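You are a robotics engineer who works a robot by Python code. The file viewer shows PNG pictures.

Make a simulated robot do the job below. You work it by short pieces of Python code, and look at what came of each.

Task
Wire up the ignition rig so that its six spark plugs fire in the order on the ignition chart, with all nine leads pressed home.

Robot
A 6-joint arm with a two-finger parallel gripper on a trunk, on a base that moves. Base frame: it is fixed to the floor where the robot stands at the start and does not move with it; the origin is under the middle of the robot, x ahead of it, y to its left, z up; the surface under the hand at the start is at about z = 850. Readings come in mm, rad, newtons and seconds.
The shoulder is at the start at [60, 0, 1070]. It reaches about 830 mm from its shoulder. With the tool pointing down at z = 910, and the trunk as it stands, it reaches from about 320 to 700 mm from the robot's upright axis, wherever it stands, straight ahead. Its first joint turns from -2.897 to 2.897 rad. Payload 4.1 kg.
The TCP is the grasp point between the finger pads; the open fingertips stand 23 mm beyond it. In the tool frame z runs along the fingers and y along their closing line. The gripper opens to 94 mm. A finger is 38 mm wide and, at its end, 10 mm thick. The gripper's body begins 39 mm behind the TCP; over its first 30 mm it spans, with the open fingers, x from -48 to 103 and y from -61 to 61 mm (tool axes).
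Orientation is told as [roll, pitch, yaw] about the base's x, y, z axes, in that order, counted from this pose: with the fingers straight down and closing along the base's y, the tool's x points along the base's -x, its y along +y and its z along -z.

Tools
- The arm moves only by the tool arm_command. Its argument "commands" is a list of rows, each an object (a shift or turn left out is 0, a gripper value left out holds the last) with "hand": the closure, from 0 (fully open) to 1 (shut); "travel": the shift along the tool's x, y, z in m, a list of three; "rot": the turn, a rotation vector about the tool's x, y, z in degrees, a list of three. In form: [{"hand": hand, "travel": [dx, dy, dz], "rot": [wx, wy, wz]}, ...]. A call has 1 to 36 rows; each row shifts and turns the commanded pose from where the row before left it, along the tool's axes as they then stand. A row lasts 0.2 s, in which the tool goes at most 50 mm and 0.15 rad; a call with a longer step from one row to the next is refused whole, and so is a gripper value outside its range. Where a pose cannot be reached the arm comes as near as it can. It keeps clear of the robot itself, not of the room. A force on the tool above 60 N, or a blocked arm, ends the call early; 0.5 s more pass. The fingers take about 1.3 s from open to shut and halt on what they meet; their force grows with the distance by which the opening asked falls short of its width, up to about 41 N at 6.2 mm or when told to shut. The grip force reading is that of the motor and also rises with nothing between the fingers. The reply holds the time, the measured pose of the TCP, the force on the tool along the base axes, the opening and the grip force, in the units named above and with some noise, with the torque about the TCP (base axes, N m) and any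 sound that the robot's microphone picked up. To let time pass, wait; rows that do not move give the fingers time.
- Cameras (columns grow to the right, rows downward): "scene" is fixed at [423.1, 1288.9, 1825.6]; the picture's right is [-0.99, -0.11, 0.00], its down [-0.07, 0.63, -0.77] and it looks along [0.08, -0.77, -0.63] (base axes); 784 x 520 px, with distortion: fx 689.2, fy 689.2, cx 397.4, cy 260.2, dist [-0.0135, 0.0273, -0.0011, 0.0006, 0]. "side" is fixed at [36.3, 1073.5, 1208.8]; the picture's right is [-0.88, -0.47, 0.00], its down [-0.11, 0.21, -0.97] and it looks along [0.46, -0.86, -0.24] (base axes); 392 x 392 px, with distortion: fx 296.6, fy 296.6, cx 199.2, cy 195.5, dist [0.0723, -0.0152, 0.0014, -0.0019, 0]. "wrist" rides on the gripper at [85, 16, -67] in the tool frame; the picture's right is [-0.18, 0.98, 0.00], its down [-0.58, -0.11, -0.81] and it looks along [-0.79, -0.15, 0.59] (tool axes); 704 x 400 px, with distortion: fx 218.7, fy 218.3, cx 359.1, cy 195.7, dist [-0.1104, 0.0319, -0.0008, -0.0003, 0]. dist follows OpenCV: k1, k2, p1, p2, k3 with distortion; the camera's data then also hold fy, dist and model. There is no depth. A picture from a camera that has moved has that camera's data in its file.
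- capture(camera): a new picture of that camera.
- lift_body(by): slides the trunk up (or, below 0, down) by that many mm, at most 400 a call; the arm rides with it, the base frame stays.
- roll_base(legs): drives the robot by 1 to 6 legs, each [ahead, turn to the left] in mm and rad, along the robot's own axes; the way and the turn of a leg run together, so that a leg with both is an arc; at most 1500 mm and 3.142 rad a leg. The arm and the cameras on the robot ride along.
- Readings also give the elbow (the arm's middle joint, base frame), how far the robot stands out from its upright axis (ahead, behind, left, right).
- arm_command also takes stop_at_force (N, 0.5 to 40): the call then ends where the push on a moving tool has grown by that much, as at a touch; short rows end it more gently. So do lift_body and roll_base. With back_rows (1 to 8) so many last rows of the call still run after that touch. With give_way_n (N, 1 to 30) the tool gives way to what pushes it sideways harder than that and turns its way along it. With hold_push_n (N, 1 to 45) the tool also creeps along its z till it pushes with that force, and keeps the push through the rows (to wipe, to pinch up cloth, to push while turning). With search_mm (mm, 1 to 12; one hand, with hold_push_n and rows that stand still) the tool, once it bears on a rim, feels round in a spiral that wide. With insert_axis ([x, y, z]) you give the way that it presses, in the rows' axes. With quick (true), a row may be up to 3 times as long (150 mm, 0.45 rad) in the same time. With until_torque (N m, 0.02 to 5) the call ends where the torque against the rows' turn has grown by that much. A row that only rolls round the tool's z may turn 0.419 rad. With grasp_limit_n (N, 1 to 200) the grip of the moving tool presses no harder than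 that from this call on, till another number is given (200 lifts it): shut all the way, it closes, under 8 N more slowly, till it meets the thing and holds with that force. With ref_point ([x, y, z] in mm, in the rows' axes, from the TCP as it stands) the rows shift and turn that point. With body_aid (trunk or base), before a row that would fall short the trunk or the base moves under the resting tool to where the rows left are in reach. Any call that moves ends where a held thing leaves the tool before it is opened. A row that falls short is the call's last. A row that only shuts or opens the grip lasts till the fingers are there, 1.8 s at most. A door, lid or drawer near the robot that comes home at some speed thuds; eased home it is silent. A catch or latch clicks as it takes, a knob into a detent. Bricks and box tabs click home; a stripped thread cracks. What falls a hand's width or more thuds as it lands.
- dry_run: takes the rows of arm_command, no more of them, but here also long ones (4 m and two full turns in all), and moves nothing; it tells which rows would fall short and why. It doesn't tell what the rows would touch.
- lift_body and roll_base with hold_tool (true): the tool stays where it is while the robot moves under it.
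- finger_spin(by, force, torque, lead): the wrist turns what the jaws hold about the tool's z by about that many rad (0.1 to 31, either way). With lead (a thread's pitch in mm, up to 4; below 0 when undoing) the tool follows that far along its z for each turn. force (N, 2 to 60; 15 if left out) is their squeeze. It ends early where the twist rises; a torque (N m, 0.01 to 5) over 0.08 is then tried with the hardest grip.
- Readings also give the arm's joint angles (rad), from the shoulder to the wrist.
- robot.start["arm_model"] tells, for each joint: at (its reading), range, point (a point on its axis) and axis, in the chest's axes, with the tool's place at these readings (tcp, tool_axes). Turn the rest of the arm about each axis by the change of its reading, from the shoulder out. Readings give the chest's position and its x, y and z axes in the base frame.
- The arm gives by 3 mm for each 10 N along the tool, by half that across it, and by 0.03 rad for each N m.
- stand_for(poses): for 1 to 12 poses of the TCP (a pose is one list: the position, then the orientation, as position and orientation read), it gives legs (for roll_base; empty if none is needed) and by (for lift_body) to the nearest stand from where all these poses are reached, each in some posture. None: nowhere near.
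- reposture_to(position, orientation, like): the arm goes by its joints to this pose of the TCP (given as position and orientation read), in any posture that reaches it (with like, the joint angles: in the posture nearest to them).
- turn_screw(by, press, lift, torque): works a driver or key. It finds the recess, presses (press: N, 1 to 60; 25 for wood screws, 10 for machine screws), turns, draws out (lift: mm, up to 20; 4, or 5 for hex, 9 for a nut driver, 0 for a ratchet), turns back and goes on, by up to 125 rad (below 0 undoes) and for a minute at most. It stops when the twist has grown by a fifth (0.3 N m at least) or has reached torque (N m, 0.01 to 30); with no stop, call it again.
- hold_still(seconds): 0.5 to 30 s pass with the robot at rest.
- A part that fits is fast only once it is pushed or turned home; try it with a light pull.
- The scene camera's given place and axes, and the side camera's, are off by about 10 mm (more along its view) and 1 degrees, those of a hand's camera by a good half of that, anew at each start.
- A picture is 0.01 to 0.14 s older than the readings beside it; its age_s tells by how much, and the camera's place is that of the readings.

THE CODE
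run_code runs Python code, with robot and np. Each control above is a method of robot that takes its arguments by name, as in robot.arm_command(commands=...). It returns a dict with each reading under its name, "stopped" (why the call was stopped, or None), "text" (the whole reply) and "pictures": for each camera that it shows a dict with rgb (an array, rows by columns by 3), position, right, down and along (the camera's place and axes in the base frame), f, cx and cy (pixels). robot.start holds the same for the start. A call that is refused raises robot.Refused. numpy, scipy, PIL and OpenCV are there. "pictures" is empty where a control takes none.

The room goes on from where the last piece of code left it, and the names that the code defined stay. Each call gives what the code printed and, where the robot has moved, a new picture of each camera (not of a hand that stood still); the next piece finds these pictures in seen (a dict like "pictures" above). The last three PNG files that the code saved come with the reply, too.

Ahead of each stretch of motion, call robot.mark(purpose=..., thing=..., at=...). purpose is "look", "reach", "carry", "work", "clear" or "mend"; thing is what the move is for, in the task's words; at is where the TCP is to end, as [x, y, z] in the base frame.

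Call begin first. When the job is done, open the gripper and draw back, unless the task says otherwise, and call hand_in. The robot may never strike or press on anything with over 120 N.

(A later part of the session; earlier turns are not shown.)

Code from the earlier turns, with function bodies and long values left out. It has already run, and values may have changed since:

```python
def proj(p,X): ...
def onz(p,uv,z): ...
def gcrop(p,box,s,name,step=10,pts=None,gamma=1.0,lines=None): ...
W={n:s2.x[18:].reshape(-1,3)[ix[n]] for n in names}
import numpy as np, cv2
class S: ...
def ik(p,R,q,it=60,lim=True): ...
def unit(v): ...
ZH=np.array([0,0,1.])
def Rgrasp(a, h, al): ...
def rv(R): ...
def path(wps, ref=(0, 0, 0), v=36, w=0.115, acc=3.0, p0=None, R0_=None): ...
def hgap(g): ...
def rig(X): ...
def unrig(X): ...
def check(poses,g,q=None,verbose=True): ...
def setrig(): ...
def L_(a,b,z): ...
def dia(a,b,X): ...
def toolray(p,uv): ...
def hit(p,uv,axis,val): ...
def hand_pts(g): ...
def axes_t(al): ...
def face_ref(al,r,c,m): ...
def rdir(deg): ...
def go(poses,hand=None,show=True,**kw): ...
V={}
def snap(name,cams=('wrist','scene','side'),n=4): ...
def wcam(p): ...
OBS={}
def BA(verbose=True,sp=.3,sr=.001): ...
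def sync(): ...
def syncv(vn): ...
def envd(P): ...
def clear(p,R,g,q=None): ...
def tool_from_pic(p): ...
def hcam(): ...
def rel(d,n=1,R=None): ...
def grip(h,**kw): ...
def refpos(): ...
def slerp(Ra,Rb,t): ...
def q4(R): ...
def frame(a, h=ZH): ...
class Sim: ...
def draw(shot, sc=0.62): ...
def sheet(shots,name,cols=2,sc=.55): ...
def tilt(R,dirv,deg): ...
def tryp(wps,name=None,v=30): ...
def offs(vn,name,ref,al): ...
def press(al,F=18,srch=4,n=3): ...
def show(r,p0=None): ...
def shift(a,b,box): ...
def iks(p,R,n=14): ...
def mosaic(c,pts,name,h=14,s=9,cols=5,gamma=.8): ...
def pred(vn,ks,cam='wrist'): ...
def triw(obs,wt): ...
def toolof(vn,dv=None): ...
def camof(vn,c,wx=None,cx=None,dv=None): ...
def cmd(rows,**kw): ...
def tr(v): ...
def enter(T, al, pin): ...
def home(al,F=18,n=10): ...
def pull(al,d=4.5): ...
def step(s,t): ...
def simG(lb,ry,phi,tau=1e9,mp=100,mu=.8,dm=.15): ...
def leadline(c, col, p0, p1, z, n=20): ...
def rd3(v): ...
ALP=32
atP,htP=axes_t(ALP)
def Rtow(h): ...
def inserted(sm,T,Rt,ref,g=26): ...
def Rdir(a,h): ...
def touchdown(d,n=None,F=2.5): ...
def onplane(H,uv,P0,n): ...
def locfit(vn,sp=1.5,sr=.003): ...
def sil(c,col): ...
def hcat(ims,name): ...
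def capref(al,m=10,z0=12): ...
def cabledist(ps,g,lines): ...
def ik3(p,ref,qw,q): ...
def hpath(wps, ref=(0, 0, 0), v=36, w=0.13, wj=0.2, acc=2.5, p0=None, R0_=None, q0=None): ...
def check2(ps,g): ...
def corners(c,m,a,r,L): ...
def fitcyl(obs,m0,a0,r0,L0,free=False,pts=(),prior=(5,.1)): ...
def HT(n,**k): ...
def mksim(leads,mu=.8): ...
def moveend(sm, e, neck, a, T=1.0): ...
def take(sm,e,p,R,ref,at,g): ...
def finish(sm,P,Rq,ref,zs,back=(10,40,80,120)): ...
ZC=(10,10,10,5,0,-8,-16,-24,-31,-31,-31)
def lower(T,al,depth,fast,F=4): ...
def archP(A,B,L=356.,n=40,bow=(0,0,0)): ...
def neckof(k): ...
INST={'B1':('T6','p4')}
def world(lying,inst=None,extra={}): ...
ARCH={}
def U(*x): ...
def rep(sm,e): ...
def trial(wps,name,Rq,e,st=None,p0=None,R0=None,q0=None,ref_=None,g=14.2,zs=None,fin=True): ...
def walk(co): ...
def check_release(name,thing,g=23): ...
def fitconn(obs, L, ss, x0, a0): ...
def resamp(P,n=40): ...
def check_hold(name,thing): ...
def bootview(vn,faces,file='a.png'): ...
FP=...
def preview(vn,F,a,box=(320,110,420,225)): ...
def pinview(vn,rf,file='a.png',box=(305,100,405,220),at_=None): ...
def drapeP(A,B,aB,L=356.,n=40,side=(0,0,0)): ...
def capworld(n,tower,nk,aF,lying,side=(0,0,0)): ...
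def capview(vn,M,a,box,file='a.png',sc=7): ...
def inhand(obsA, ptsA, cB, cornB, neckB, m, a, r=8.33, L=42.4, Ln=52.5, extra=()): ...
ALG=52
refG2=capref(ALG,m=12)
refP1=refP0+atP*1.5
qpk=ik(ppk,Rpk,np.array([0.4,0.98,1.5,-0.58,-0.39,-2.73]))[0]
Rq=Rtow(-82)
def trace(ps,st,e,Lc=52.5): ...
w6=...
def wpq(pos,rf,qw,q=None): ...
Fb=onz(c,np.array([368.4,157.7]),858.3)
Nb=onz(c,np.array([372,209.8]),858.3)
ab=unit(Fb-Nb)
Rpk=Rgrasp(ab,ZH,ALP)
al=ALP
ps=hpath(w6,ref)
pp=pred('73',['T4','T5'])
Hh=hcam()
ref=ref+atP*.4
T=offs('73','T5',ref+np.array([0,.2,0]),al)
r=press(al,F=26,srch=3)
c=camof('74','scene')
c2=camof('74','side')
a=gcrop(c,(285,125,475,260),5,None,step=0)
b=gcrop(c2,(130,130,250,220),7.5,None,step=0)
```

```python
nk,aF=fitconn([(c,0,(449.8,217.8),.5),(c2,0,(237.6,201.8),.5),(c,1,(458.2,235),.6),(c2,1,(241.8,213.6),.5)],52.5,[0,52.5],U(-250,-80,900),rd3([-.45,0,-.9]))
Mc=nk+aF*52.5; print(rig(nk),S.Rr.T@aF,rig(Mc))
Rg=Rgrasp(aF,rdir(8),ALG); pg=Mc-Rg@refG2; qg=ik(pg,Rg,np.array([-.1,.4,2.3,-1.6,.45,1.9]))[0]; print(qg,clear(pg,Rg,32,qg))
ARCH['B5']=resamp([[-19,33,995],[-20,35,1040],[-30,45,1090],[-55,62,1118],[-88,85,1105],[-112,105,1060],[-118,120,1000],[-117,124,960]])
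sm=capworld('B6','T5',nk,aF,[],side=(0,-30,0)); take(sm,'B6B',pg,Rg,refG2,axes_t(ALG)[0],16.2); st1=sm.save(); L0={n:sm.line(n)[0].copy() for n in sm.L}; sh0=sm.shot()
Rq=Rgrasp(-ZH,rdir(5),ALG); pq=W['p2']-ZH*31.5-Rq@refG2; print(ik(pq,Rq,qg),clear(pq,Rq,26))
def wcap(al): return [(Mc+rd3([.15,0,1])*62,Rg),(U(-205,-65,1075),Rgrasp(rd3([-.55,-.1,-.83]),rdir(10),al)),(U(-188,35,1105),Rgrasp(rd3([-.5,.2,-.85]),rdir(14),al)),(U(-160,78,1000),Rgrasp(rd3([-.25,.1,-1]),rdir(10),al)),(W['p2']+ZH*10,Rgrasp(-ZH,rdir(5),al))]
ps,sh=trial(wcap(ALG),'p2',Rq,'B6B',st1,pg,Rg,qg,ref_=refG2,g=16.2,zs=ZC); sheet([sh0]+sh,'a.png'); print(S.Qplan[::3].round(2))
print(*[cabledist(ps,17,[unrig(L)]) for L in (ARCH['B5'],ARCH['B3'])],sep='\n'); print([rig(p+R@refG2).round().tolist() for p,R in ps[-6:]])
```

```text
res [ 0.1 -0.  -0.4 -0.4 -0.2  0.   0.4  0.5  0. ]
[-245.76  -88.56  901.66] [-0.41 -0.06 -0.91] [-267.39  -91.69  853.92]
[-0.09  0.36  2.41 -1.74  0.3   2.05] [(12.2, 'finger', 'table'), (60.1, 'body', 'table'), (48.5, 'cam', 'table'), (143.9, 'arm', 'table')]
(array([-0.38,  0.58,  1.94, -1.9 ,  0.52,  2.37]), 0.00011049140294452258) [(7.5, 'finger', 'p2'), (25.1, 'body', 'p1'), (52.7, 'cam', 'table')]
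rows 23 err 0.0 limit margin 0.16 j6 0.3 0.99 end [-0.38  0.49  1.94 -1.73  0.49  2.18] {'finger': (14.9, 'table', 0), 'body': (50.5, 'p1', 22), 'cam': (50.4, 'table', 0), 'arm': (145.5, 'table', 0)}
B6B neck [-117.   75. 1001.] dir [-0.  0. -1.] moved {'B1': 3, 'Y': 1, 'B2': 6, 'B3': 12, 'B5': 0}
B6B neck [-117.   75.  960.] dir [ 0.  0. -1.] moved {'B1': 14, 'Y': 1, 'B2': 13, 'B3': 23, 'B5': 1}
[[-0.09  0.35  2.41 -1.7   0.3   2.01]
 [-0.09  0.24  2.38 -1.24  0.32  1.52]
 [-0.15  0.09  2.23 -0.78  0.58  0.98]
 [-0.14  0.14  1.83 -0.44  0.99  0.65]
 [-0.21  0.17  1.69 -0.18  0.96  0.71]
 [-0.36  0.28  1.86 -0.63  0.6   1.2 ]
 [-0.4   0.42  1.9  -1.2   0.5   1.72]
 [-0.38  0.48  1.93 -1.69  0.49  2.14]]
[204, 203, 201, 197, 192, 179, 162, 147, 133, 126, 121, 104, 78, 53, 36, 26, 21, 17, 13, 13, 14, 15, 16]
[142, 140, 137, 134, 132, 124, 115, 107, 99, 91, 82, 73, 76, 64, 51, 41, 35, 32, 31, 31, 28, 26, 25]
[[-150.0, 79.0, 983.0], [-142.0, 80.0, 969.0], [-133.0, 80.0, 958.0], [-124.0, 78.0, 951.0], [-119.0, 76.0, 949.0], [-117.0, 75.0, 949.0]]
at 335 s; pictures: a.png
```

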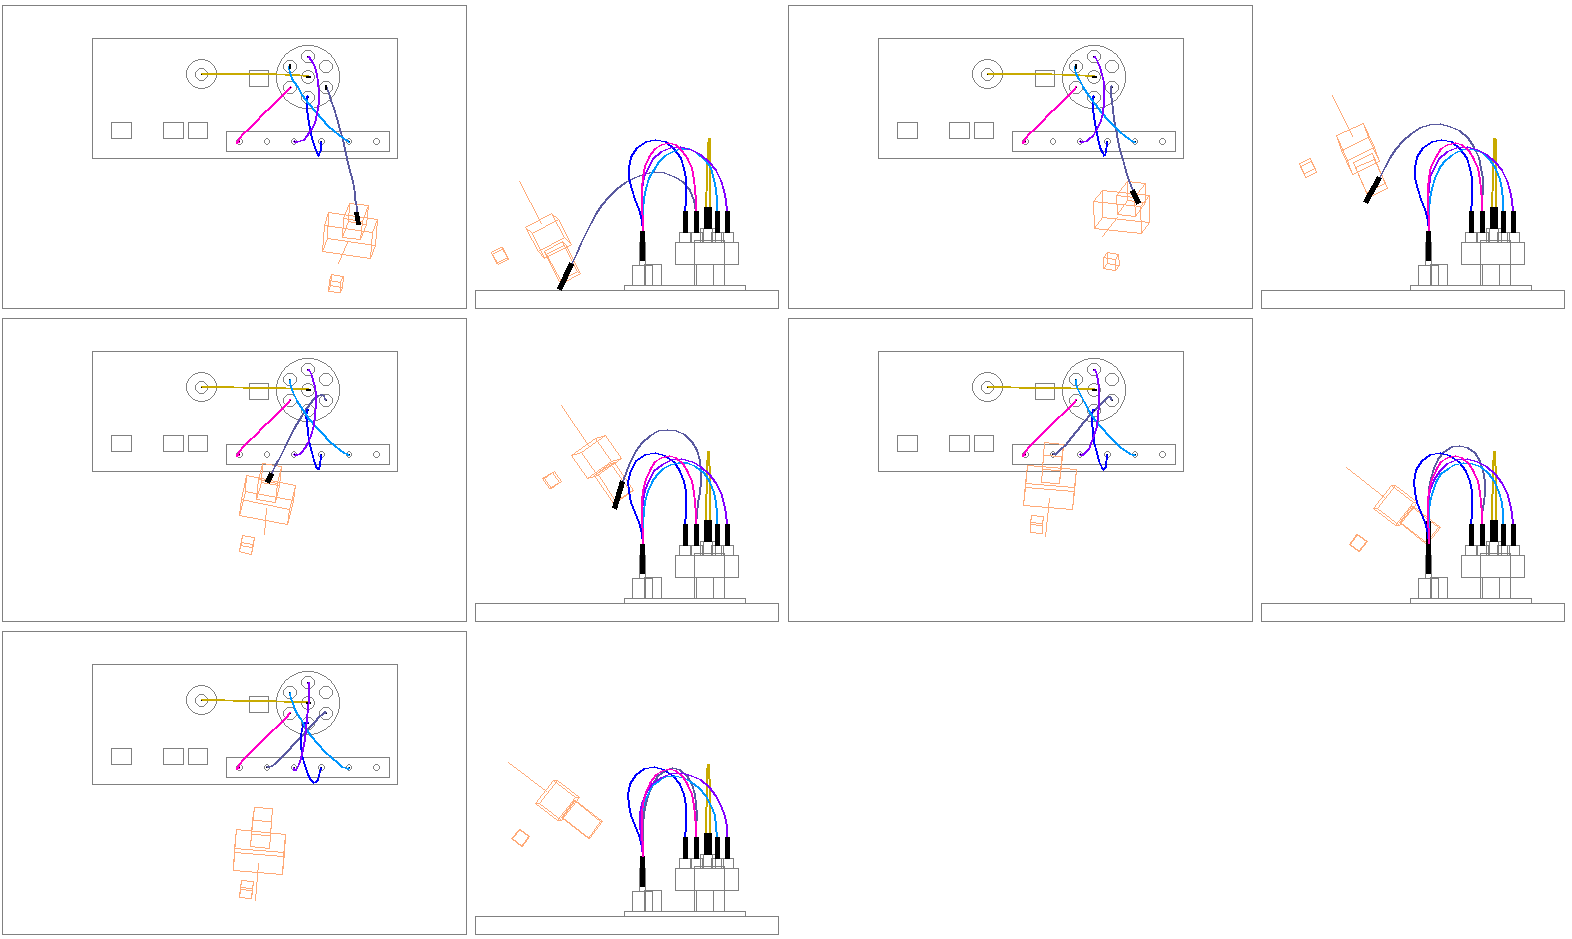

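```python
Rg=Rgrasp(aF,rdir(13),ALG); pg=Mc-Rg@refG2; qg=ik(pg,Rg,qg)[0]; qpre=ik(pg-Rg[:,2]*48,Rg,qg)[0]; print(qg,qpre,clear(pg,Rg,32,qg),S.q)
sync(); pr=S.p+S.R@refG2; Rs=S.R.copy()
wps=[(pr-Rs[:,2]*45+rdir(-82)*8,Rs),wpq(U(-65,-135,1030),refG2,(-2.35,-1.05,1.5)),wpq(U(-190,-170,1010),refG2,(-1.9,-.3,1.65)),wpq(U(-275,-115,950),refG2,(-1.45,.27,1.72)),(Mc-Rg[:,2]*48,Rg,qpre)]
ps=hpath(wps,refG2); gs=[23]*3+[38]*(len(ps)-3); ok=check2(ps,gs)
B6d=drapeP(neckof('T5'),rig(nk),S.Rr.T@aF,side=(0,-15,0)); cds=[cabledist(ps,36,[unrig(L)]) for L in (ARCH['B2'],B6d)]; print(*cds,sep='\n')
print([tuple(rig(p).round().astype(int)) for p,R in ps]); print(S.Qplan.round(2))
```

```text
[-0.13  0.38  2.39 -1.59  0.38  2.  ] [-0.19  0.21  2.44 -1.27  0.42  1.72] [(11.2, 'finger', 'table'), (57.7, 'body', 'table'), (45.9, 'cam', 'table'), (141.7, 'arm', 'table')] [ 0.21  0.93  1.03 -2.48 -1.2   1.42]
rows 20 err 0.0 limit margin 0.04 j6 -1.28 0.42 end [-0.19  0.21  2.44 -1.27  0.42  1.72] {'finger': (2.5, 'T5boot', 0), 'body': (48.8, 'T5boot', 0), 'cam': (80.0, 'p6', 0), 'arm': (114.8, 'wall', 1)}
[32, 34, 36, 41, 42, 40, 39, 41, 46, 53, 63, 74, 86, 95, 104, 113, 120, 125, 130, 133]
[0, 15, 29, 29, 31, 36, 39, 42, 45, 49, 54, 58, 62, 61, 53, 41, 29, 21, 21, 21]
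[(-21, -60, 992), (-22, -74, 1008), (-29, -96, 1033), (-41, -114, 1055), (-53, -127, 1068), (-67, -137, 1072), (-84, -144, 1071), (-101, -150, 1069), (-120, -156, 1067), (-138, -161, 1064), (-157, -166, 1061), (-176, -169, 1057), (-195, -172, 1052), (-215, -168, 1043), (-240, -153, 1029), (-262, -132, 1011), (-274, -109, 988), (-279, -89, 960), (-280, -78, 942), (-280, -75, 936)]
[[ 0.21  0.93  1.02 -2.49 -1.23  1.42]
 [ 0.24  0.92  0.99 -2.5  -1.28  1.42]
 [ 0.28  0.84  1.05 -2.5  -1.28  1.42]
 [ 0.31  0.73  1.19 -2.45 -1.21  1.45]
 [ 0.35  0.64  1.32 -2.4  -1.13  1.48]
 [ 0.37  0.56  1.45 -2.34 -1.04  1.5 ]
 [ 0.39  0.48  1.59 -2.29 -0.94  1.53]
 [ 0.4   0.4   1.72 -2.23 -0.85  1.55]
 [ 0.41  0.32  1.85 -2.17 -0.74  1.57]
 [ 0.41  0.24  1.97 -2.11 -0.64  1.59]
 [ 0.4   0.17  2.08 -2.04 -0.53  1.61]
 [ 0.39  0.1   2.18 -1.97 -0.41  1.63]
 [ 0.37  0.04  2.28 -1.89 -0.29  1.65]
 [ 0.32 -0.02  2.37 -1.8  -0.16  1.67]
 [ 0.21 -0.06  2.46 -1.67  0.01  1.69]
 [ 0.09 -0.07  2.52 -1.55  0.16  1.71]
 [-0.04 -0.01  2.53 -1.43  0.29  1.72]
 [-0.14  0.11  2.49 -1.33  0.38  1.72]
 [-0.18  0.18  2.45 -1.29  0.41  1.72]
 [-0.19  0.21  2.44 -1.27  0.42  1.72]]
at 335 s; pictures: none, as the robot has not moved
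```

```python
wps[2]=wpq(U(-178,-175,995),refG2,(-1.9,-.3,1.65)); wps[3]=wpq(U(-268,-122,935),refG2,(-1.45,.27,1.72))
ps=hpath(wps,refG2); gs=[23]*3+[38]*(len(ps)-3); ok=check2(ps,gs); cd=cabledist(ps,38,[unrig(B6d)]); print(cd); assert ok and min(cd[3:])>10
robot.mark(purpose='clear',thing='blue lead in the fifth tower',at=S.p.tolist()); grip(hgap(23))
robot.mark(purpose='reach',thing='blue lead cap (for spark plug 2)',at=pg.tolist())
r=go(ps,[hgap(g) for g in gs]); snap('75')
cA=capview('75',Mc,aF,(290,10,400,160))
```

```text
rows 20 err 0.0 limit margin 0.07 j6 -1.28 0.42 end [-0.19  0.21  2.44 -1.27  0.42  1.72] {'finger': (2.5, 'T5boot', 0), 'body': (48.7, 'T5boot', 0), 'cam': (80.0, 'p6', 0), 'arm': (114.7, 'wall', 1)}
[0, 15, 28, 28, 30, 35, 40, 44, 47, 51, 55, 59, 61, 57, 47, 33, 17, 13, 19, 21]
gap 23.5 gf 0.0 F [-0.5 -0.6 -0.1] p [674.1 -23.  987.2] None []
t 340.9 p [417.5  -1.5 937.2] err [ 1.5  -1.35  0.91] [ 0.47 -0.64 -0.18] F [ 0.6  0.5 -0.2] M [0.01, 0.0, -0.02] gap 38.7 gf 0.0 q [-0.19  0.2   2.44 -1.29  0.41  1.74] cz 1070.3 | None ["joints allow a turn about the tool's z of: [1.222, -4.712]"]
[[323.7, 55.9], [351.8, 51.1], [336.6, 128.5], [363.2, 124.1], [352.6, 142.6]]
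at 341 s; pictures: scene, wrist, side, a.png
```

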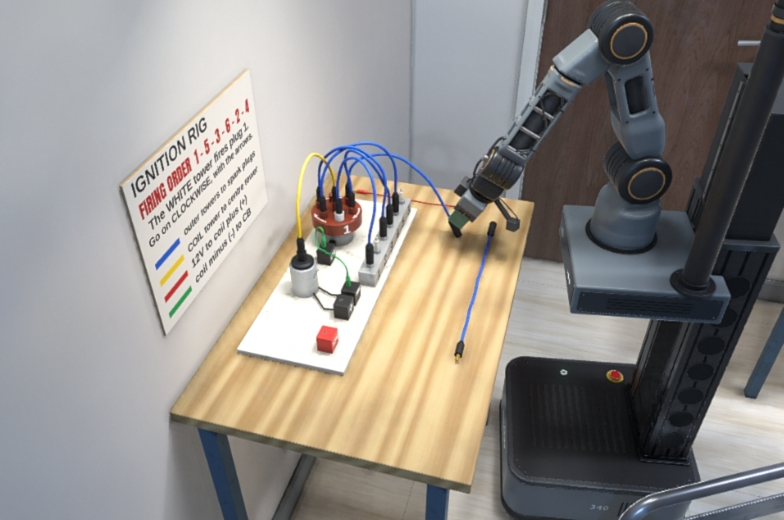

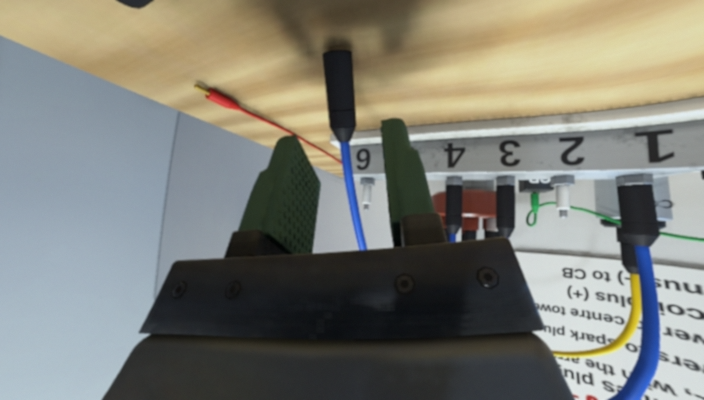

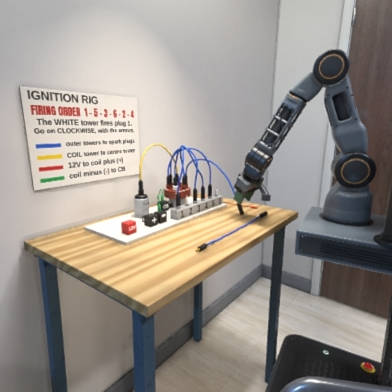

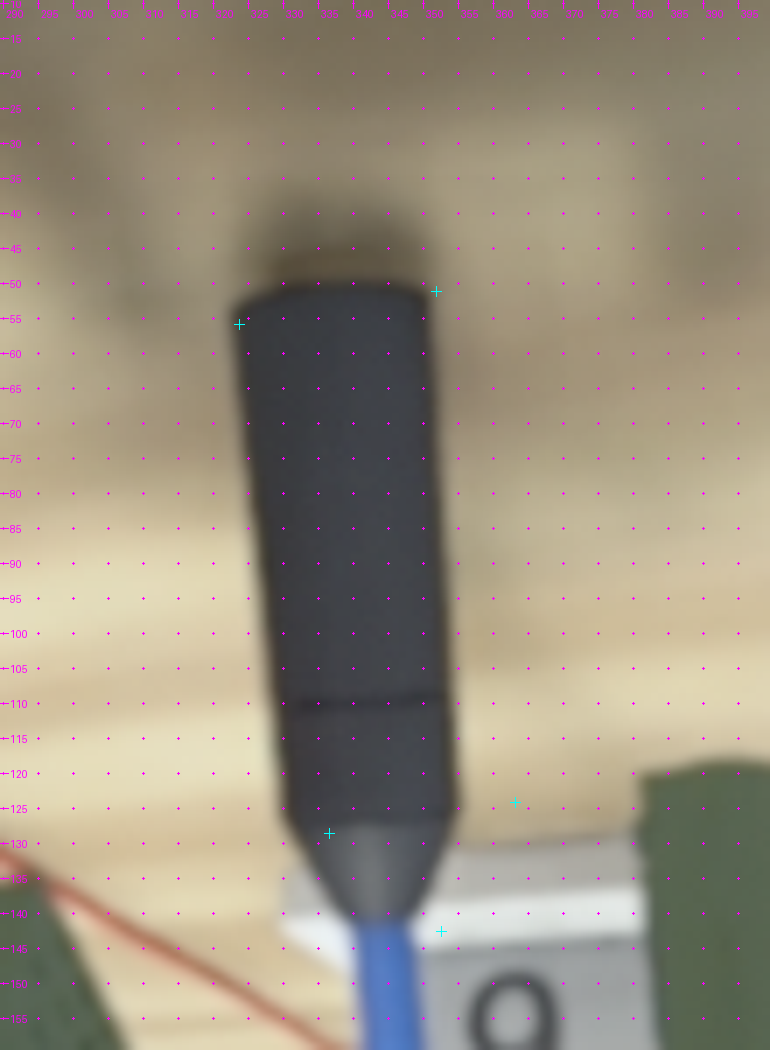

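```python
cs,cd_=camof('74','scene'),camof('74','side')
ptsF=[(cA,52.5,np.array((344.3,141.4)),.6),(cs,52.5,np.array((449.8,217.8)),.6),(cd_,52.5,np.array((237.6,201.8)),.6),(cs,0,np.array((458.2,235)),.7),(cd_,0,np.array((241.8,213.6)),.6)]
obsF=[(cA,[(322.5,54),(351,52),(329.5,126.5),(355.6,124.7)])]
m,a2,_,_=fitcyl(obsF,Mc,aF,8.33,42.4,pts=ptsF,prior=(5,.2)); print(rig(m),S.Rr.T@a2)
Rg=Rgrasp(a2,rdir(19),ALG); print(np.degrees(rv(S.R.T@Rg)),S.R.T@(m-Rg@refG2-S.p))
sync(); ps=path([(m-Rg[:,2]*26,Rg),(m,Rg)],refG2,v=16); check(ps,30); cl=clear(*ps[-1],30); assert min(x[0] for x in cl)>3
robot.mark(purpose='reach',thing='blue lead cap (for spark plug 2)',at=(m-Rg@refG2).tolist())
r=go(ps,hgap(30)); snap('76',('wrist',))
cB=capview('76',m,a2,(290,70,400,235),sc=6.5)
```

```text
fit rms 0.53
[-266.67  -92.89  852.49] [-0.43  0.05 -0.9 ]
[0.12 3.63 6.41] [ 0.66 -3.91 51.16]
rows 7 ikerr 0.0 max dq 0.07 qmin [-0.18  0.21  2.36 -1.41  0.34  1.73] qmax [-0.1   0.38  2.44 -1.21  0.4   1.92] end [-0.1   0.38  2.36 -1.41  0.34  1.92] {'finger': (11.5, 'table', 6), 'body': (61.0, 'table', 6), 'cam': (51.0, 'table', 6), 'arm': (144.7, 'table', 6)}
t 342.6 p [438.2 -19.7 892.6] err [ 2.05  1.2  -0.9 ] [-0.2   0.11  0.21] F [ 0.5  0.1 -0.1] M [0.02, 0.03, -0.01] gap 30.6 gf 0.1 q [-0.1   0.39  2.35 -1.4   0.34  1.9 ] cz 1070.3 | None ["joints allow a turn about the tool's z of: [1.047, -4.887]"]
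[[309.7, 102.9], [346.8, 97.7], [326.4, 194.4], [360.1, 188.8], [346.5, 210.5]]
at 343 s; pictures: scene, wrist, side, a.png
```

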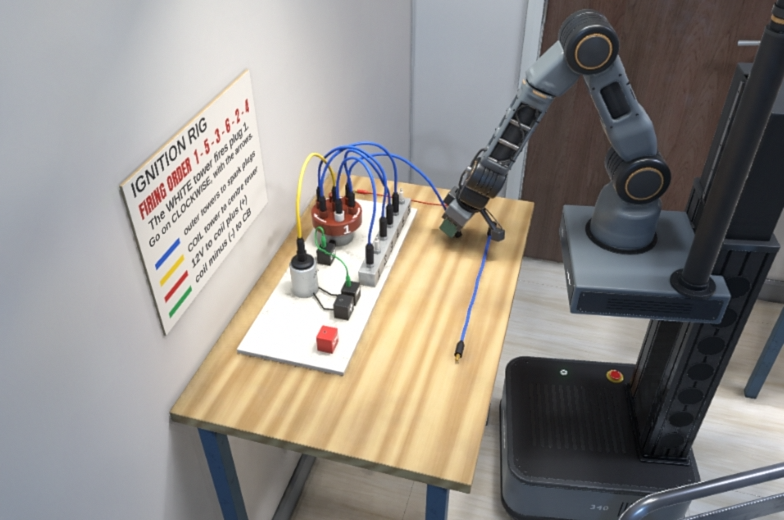

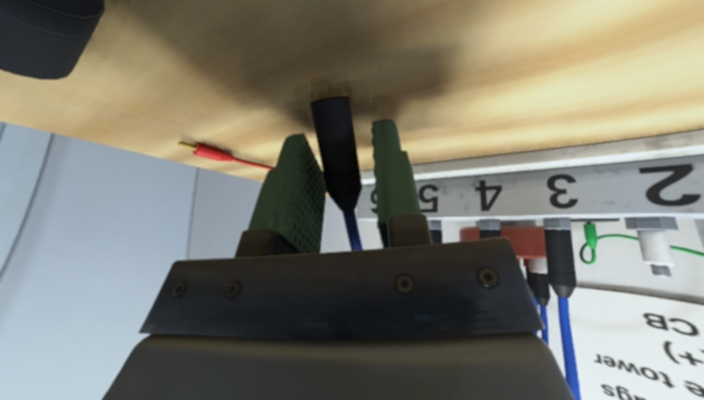

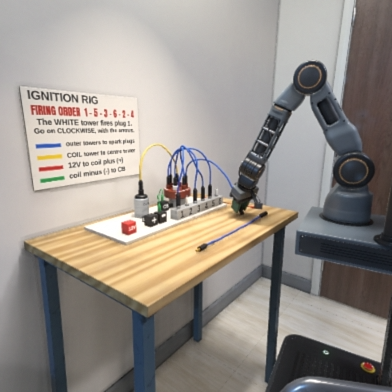

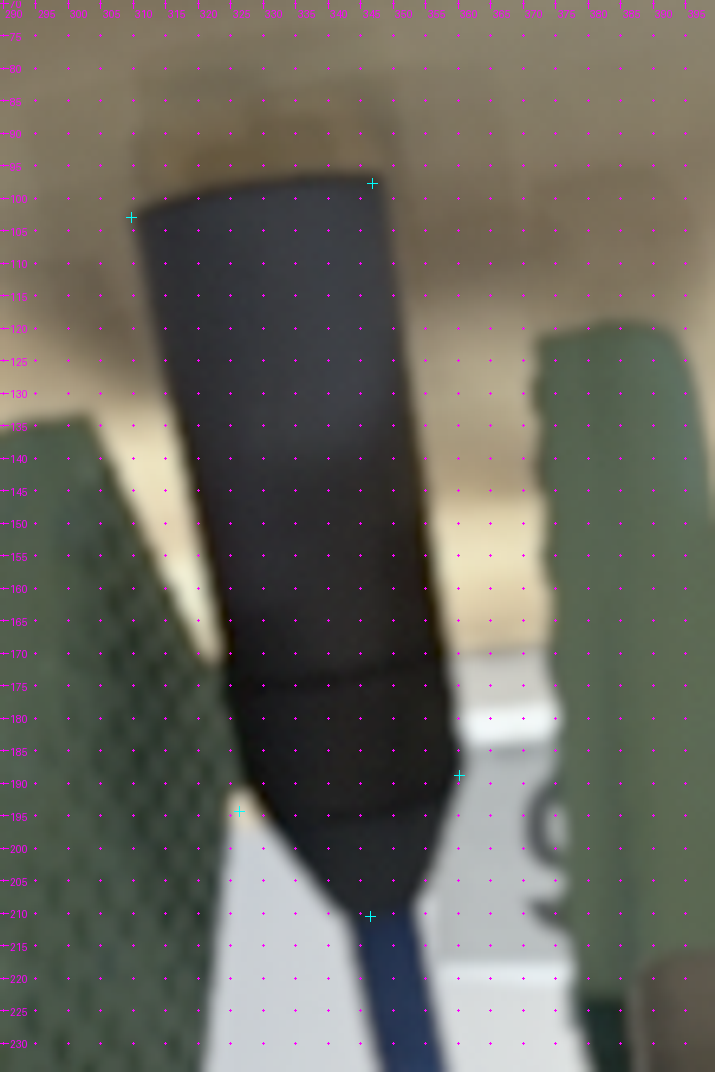

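```python
mt,att,al=inhand(obsF,ptsF,cB,[(310,102),(348.3,96.3),(327.8,191.5),(361.3,187)],(348.3,209.7),m,a2)
assert abs(mt[1])<2.5
grip(1.0); assert 15.5<S.gap<17; ref=mt*[1,0,1]; at,ht=axes_t(al); snap('77',('wrist',))
Hh=hcam(); gcrop(V['77']['wrist'],(290,70,400,235),4,'b.png',step=5,pts=list(corners(Hh,ref,at,8.33,42.4))+[proj(Hh,ref-at*52.5)],gamma=.6)
Rq=Rgrasp(-ZH,rdir(5),al); sync()
w5=[(m+rd3([.15,0,1])*62,S.R.copy()),(U(-205,-65,1078),Rgrasp(rd3([-.55,-.05,-.83]),rdir(15),al)),(U(-188,35,1110),Rgrasp(rd3([-.5,.2,-.85]),rdir(14),al)),(U(-152,74,1000),Rgrasp(rd3([-.22,.08,-1]),rdir(9),al)),(U(-122,75,965),.85),(W['p2']+ZH*11,Rq)]
ps=hpath(w5,ref); assert check2(ps,16.5); print(cabledist(ps,17,[unrig(ARCH['B5']),unrig(ARCH['B3'])]))
robot.mark(purpose='carry',thing='blue lead cap to spark plug 2',at=(W['p2']-Rq@ref).tolist())
r=go(ps); snap('78')
pp=pred('78',['p2','p6','p2c','p6c']); print({k:v.round(1).tolist() for k,v in pp.items()})
Hh=hcam(); gcrop(V['78']['wrist'],(90,10,400,170),4.5,'a.png',pts=list(pp.values())+[proj(Hh,ref)],gamma=.9)
c=camof('78','scene'); c2=camof('78','side')
a=gcrop(c,(285,120,435,260),5,None,step=0); b=gcrop(c2,(130,126,230,220),7.5,None,step=0); hcat([a,b],'c.png')
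```

```text
rms 0.78 play [ 0.01 -0.71  0.5 ] in hand [28.3  -1.18 31.15] [0.81 0.01 0.58] 54.28079316698044
gap 16.2 gf 40.3 F [-0.1  1.4  0. ] p [438.2 -19.7 892.6] None []
rows 22 err 0.0 limit margin 0.22 j6 0.34 0.99 end [-0.38  0.49  1.95 -1.82  0.52  2.26] {'finger': (14.4, 'table', 0), 'body': (49.7, 'p1', 21), 'cam': (53.4, 'table', 0), 'arm': (146.8, 'table', 0)}
[133, 131, 128, 124, 116, 108, 102, 100, 94, 83, 75, 78, 52, 35, 25, 22, 17, 14, 13, 13, 15, 16]
t 348.5 p [591.2 122.2 989.4] err [-1.7  -0.39 -1.67] [ 0.58  0.22 -0.33] F [0.2 0.9 0.8] M [-0.01, -0.05, -0.02] gap 16.2 gf 40.8 q [-0.38  0.49  1.95 -1.81  0.52  2.26] cz 1070.3 | None ["joints allow a turn about the tool's z of: [0.698, -5.236]"]
{'p2': [330.0, 77.0], 'p6': [65.8, 145.8], 'p2c': [326.3, 56.3], 'p6c': [56.8, 133.0]}
at 348 s; pictures: scene, wrist, side, b.png, a.png, c.png
```

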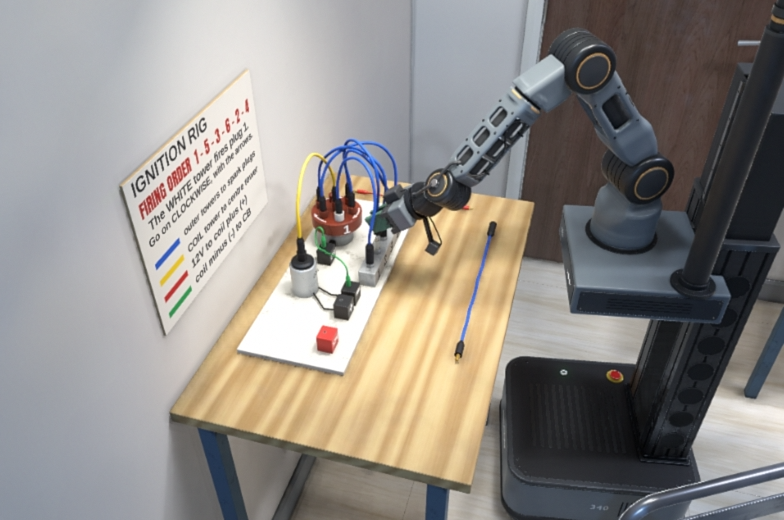

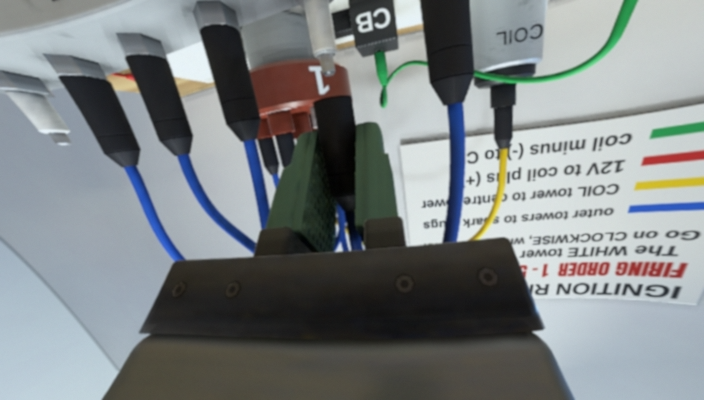

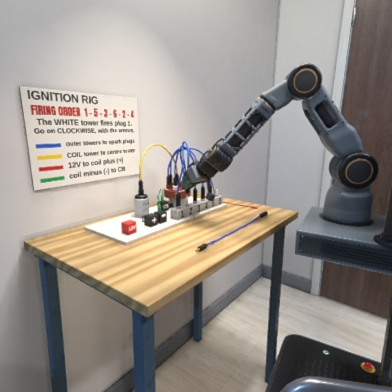

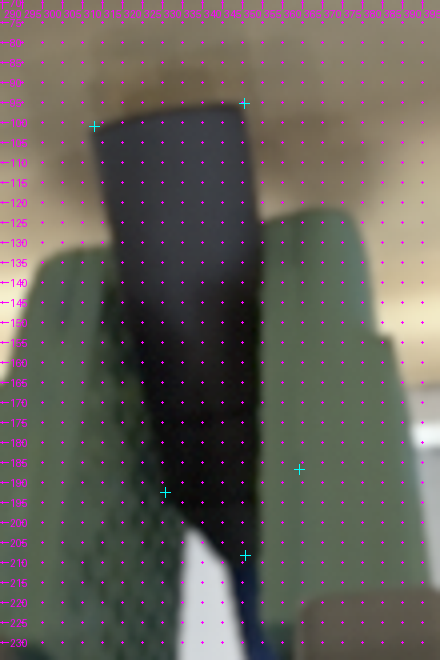

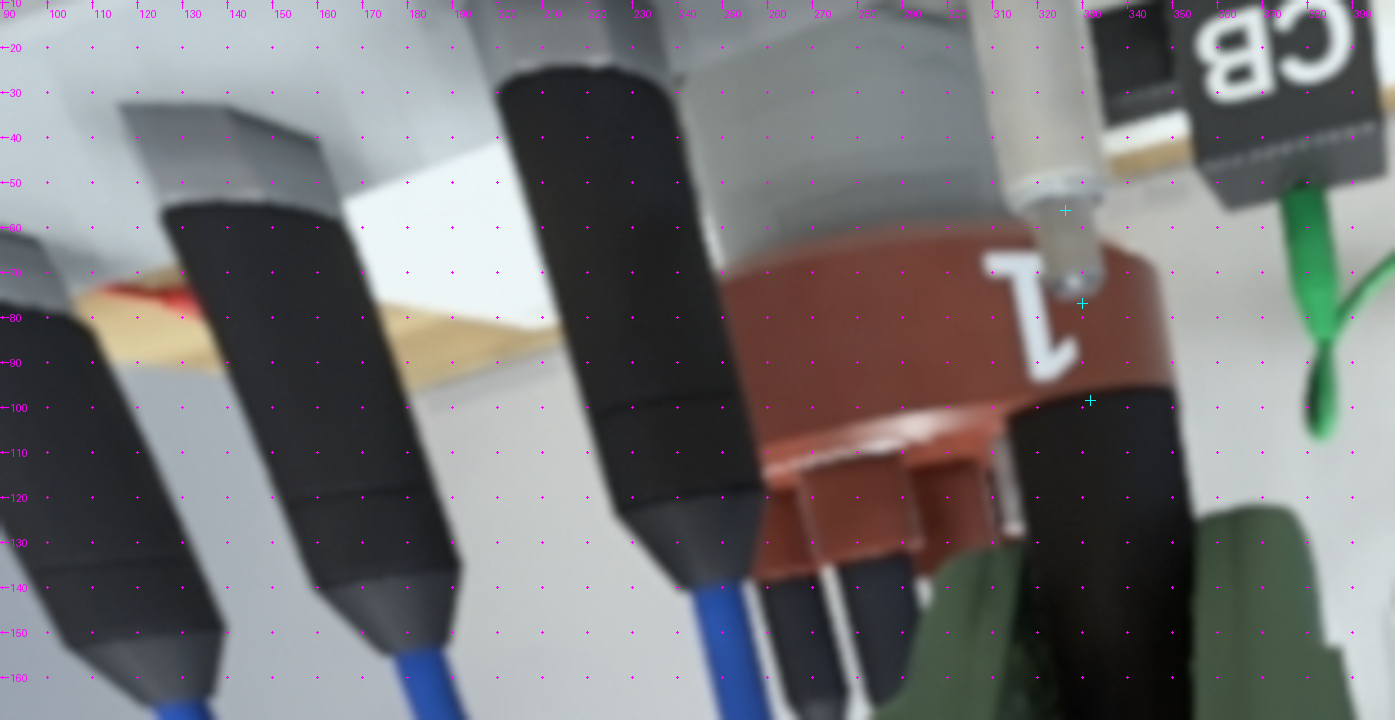

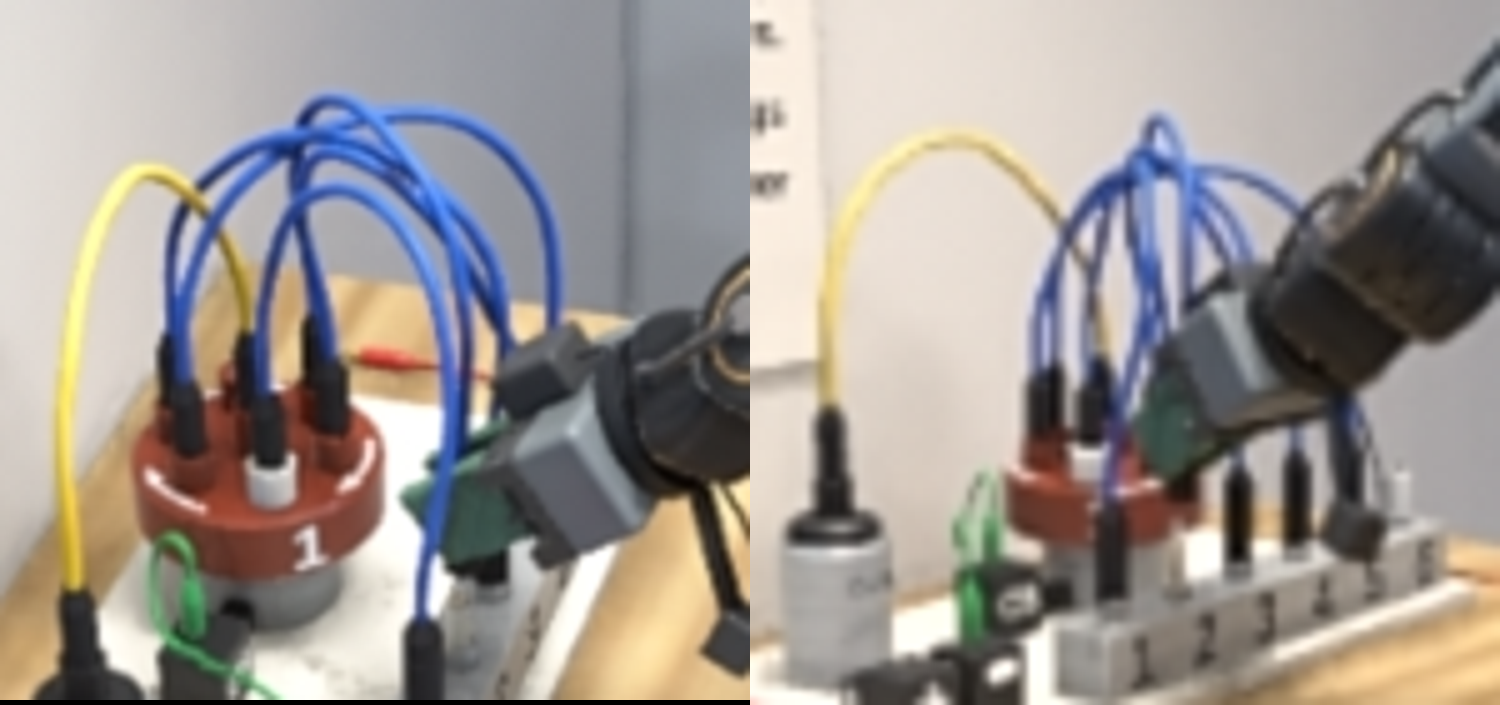

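```python
OBS[('78','wrist')]={'p2':(328,72.3),'p2c':(324.3,51.5)}
locfit('78',sp=2); T=offs('78','p2',ref,al)
robot.mark(purpose='work',thing='blue lead cap onto spark plug 2',at=(S.p+S.R@T-ZH*31.5).tolist())
sync(); lower(T,al,9,-2); r=press(al,F=26,srch=3)
if 'snap' in r['text']: check_hold('p2','blue lead cap on spark plug 2')
print(rig(S.p+S.R@ref)); snap('79')
c=camof('79','scene'); c2=camof('79','side')
a=gcrop(c,(285,120,435,260),5,None,step=0); b=gcrop(c2,(130,126,230,220),7.5,None,step=0); hcat([a,b],'c.png')
```

```text
dv [ 0.59  0.26  1.92  0.   -0.01  0.  ] res [0.0, 0.1, 0.0, -0.0]
p2 along 11.19  toward hand -1.37  y -0.01 | tool(fit)-reading [0.59 0.26 1.92]
t 350.1 moved [  2.38   0.91 -17.5 ] F [-0.11 -0.53  0.2 ] M [-0.01 -0.01 -0.01] gap 16.2 []
depth 6.3
moved [ -0.26  -0.86 -22.6 ] F [-1.84  0.1   4.7 ] M [0.0, 0.16, -0.02] gap 16.2 t 354.1
mean force: [0.0, -0.44, 7.92]
joints allow a turn about the tool's z of: [0.524, -5.411]
the tool went since the first touch: [-0.3, 0.3, -13.1]
heard: snap
stopped in row 3: it sank and bears again, or is held from two sides; the commanded pose is now the measured one
t 354.9 moved [0.2  0.03 0.1 ] F [-2.96 -1.71 -8.4 ] M [-0.02  0.16 -0.06] gap 16.2 ['mean force: [-2.32, -0.11, -7.44]']
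pull 8.4 N, moved 0.1
[-116.14   74.13  908.3 ]
at 355 s; pictures: scene, wrist, side, c.png
```

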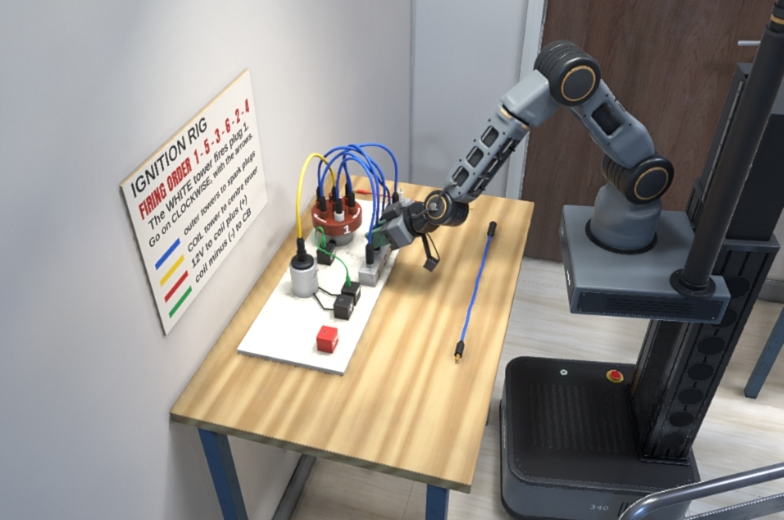

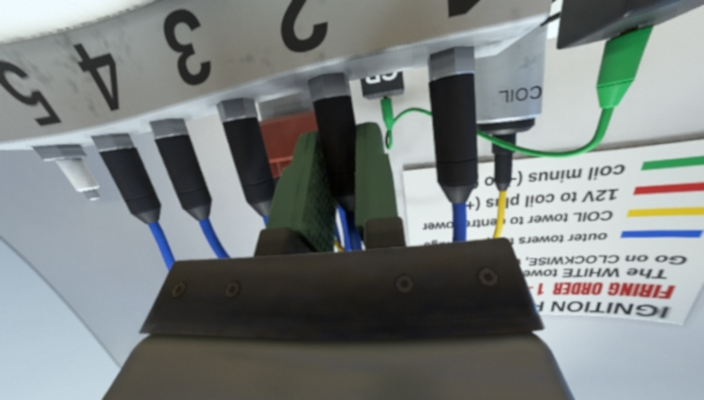

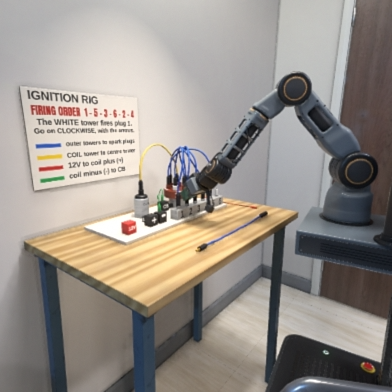

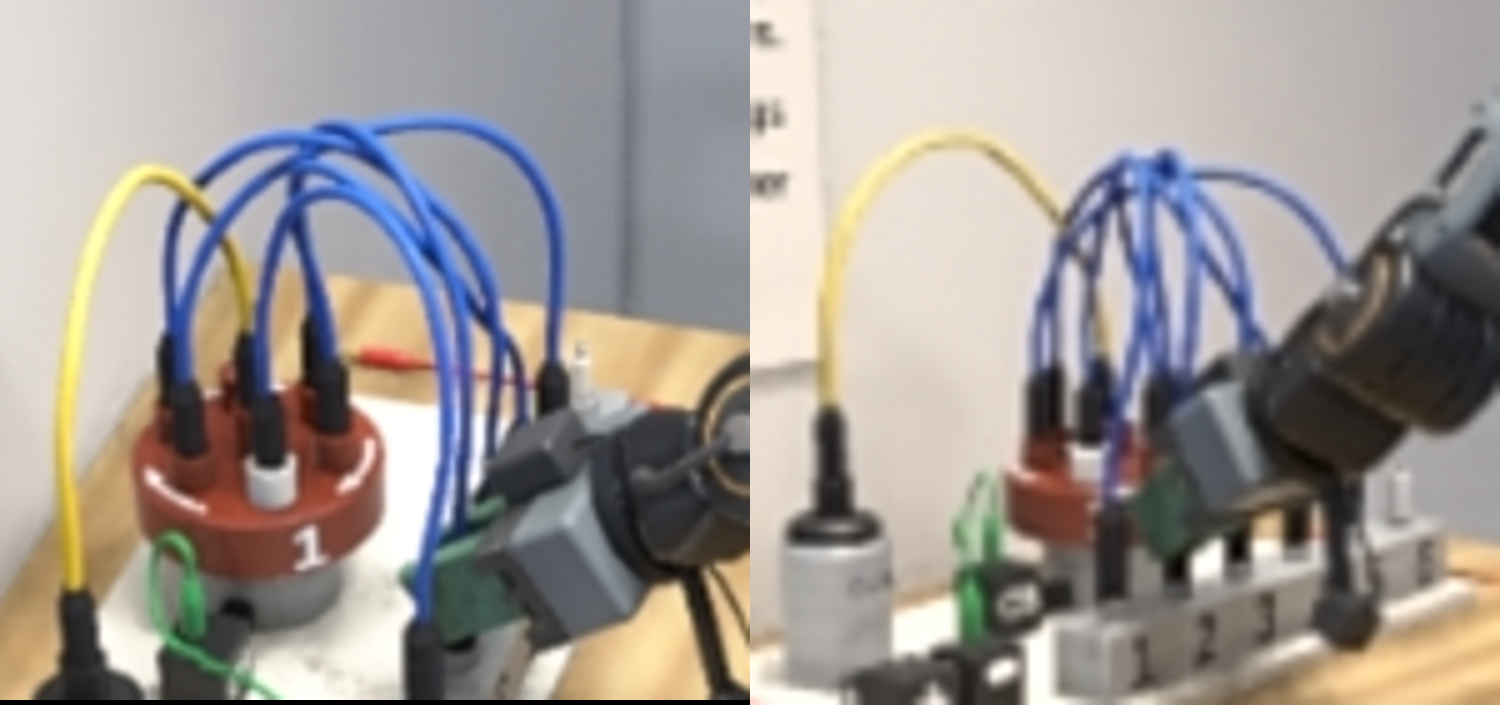

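```python
INST['B6']=('T5','p2')
for n in ('B1','B2','B3','B5','B6'): ARCH[n]=sm.line(n)[0].copy()
sm=world(['B4']); L0={n:sm.line(n)[0].copy() for n in sm.L}
Fb,ab=FP['B4']; Rpk=Rgrasp(ab,ZH,ALP); ppk=Fb-Rpk@refP1; qpk=ik(ppk,Rpk,np.array([-.53,.73,2.09,-1.1,-.83,-2.79]))[0]; print(qpk,ik(ppk+ZH*32,Rpk,qpk)[0],clear(ppk,Rpk,26,qpk))
take(sm,'B4A',ppk,Rpk,refP1,atP,14.2); st0=sm.save()
Rq=Rtow(-76); pq=W['T4']-Rq@refP1; qq=ik(pq+ZH*24,Rq,np.array([.19,1.,.8,-2.56,-1.2,1.57]))[0]; print(qq,clear(pq,Rq,23,qq),[cabledist([(pq,Rq)],14,[unrig(L0[n])])[0] for n in INST])
def adir(w): 
    return (S.Rr.T@w[1]@atP).round(2),(S.Rr.T@w[1]@htP).round(2),w[2].round(2)
w4=[wpq(U(-340,285,925),refP1,(-1.35,-.8,-2.45),qpk),wpq(U(-290,220,1055),refP1,(-2.0,-.95,-1.3),qpk),wpq(U(-205,50,1125),refP1,(-2.45,-1.0,.1),qpk),
    (U(-120,-120,1118),tilt(Rtow(-88),rdir(-5),22),qq),(U(-5,-85,1060),tilt(Rq,rdir(-18),16),qq),(W['T4']+ZH*24,Rq,qq)]
for w in w4[:3]: print(adir(w))
ps,sh=trial(w4,'T4',Rq,'B4B',st0,ppk,Rpk,qpk,ref_=refP1); sheet(sh,'a.png'); print(S.Qplan[::3].round(2))
print(cabledist(ps,14,[unrig(L0[n]) for n in INST])); print(trace(ps,st0,'B4B'))
```

```text
[-0.54  0.72  2.08 -1.09 -0.82 -2.79] [-0.54  0.63  2.11 -1.15 -0.79 -2.7 ] [(0.3, 'finger', 'table'), (11.7, 'body', 'table'), (107.0, 'cam', 'table'), (69.1, 'arm', 'table')]
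[ 0.18  1.03  0.76 -2.57 -1.26  1.65] [(3.3, 'finger', 'T5boot'), (35.0, 'body', 'T5boot'), (91.8, 'cam', 'p6'), (94.5, 'arm', 'wall')] [37, 27, -1, 8, 57, -1]
(array([-0.02,  1.  , -0.01]), array([0.08, 0.01, 1.  ]), array([-0.5 ,  0.54,  2.09, -1.35, -0.8 , -2.45]))
(array([ 0.19,  0.96, -0.19]), array([0.51, 0.07, 0.86]), array([-0.31,  0.27,  1.94, -2.  , -0.95, -1.3 ]))
(array([ 0.68,  0.34, -0.65]), array([ 0.71, -0.54,  0.45]), array([ 0.01,  0.09,  1.84, -2.45, -1.  ,  0.1 ]))
rows 36 err 0.0 limit margin 0.24 j6 -1.26 -0.8 end [ 0.18  1.03  0.76 -2.57 -1.26  1.65] {'finger': (7.3, 'table', 0), 'body': (18.8, 'table', 0), 'cam': (106.5, 'p6', 35), 'arm': (75.7, 'table', 0)}
B4B neck [-208.  -90.  921.] dir [-0.39 -0.11 -0.91] moved {'B1': 25, 'Y': 33, 'B2': 66, 'B3': 66, 'B5': 5, 'B6': 39}
B4B neck [-200. -108.  903.] dir [-0.3  -0.13 -0.95] moved {'B1': 25, 'Y': 38, 'B2': 71, 'B3': 67, 'B5': 5, 'B6': 40}
[[-0.53  0.7   2.08 -1.12 -0.82 -2.76]
 [-0.48  0.48  2.08 -1.47 -0.81 -2.28]
 [-0.37  0.34  1.99 -1.82 -0.9  -1.68]
 [-0.28  0.24  1.92 -2.08 -0.96 -1.11]
 [-0.19  0.15  1.88 -2.28 -0.97 -0.62]
 [-0.09  0.09  1.86 -2.41 -0.99 -0.21]
 [ 0.02  0.09  1.84 -2.45 -1.    0.11]
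 [ 0.15  0.11  1.81 -2.44 -1.03  0.38]
 [ 0.3   0.17  1.75 -2.42 -1.08  0.64]
 [ 0.4   0.28  1.63 -2.39 -1.12  0.93]
 [ 0.33  0.58  1.3  -2.36 -1.09  1.19]
 [ 0.22  0.93  0.9  -2.49 -1.19  1.54]]
[175, 169, 161, 152, 143, 132, 125, 119, 113, 108, 104, 99, 96, 99, 99, 84, 75, 72, 74, 60, 50, 41, 39, 49, 57, 68, 82, 91, 82, 62, 34, 5, 1, -1, -1, -2]
[[-340, -156, 861], [-340, -155, 862], [-339, -154, 859], [-339, -153, 859], [-338, -153, 859], [-338, -154, 859], [-338, -155, 858], [-337, -156, 857], [-337, -157, 856], [-337, -157, 856], [-338, -156, 855], [-339, -153, 855], [-342, -149, 854], [-346, -143, 854], [-351, -135, 854], [-357, -126, 854], [-365, -114, 854], [-375, -101, 853], [-385, -84, 853], [-394, -61, 853], [-394, -38, 854], [-384, -26, 856], [-376, -34, 861], [-372, -48, 867], [-365, -56, 872], [-353, -60, 877], [-338, -63, 881], [-323, -67, 886], [-304, -67, 888], [-270, -54, 878], [-228, -41, 859], [-215, -38, 853], [-215, -38, 853], [-216, -23, 863], [-231, -44, 878], [-228, -96, 873]]
at 355 s; pictures: a.png
```

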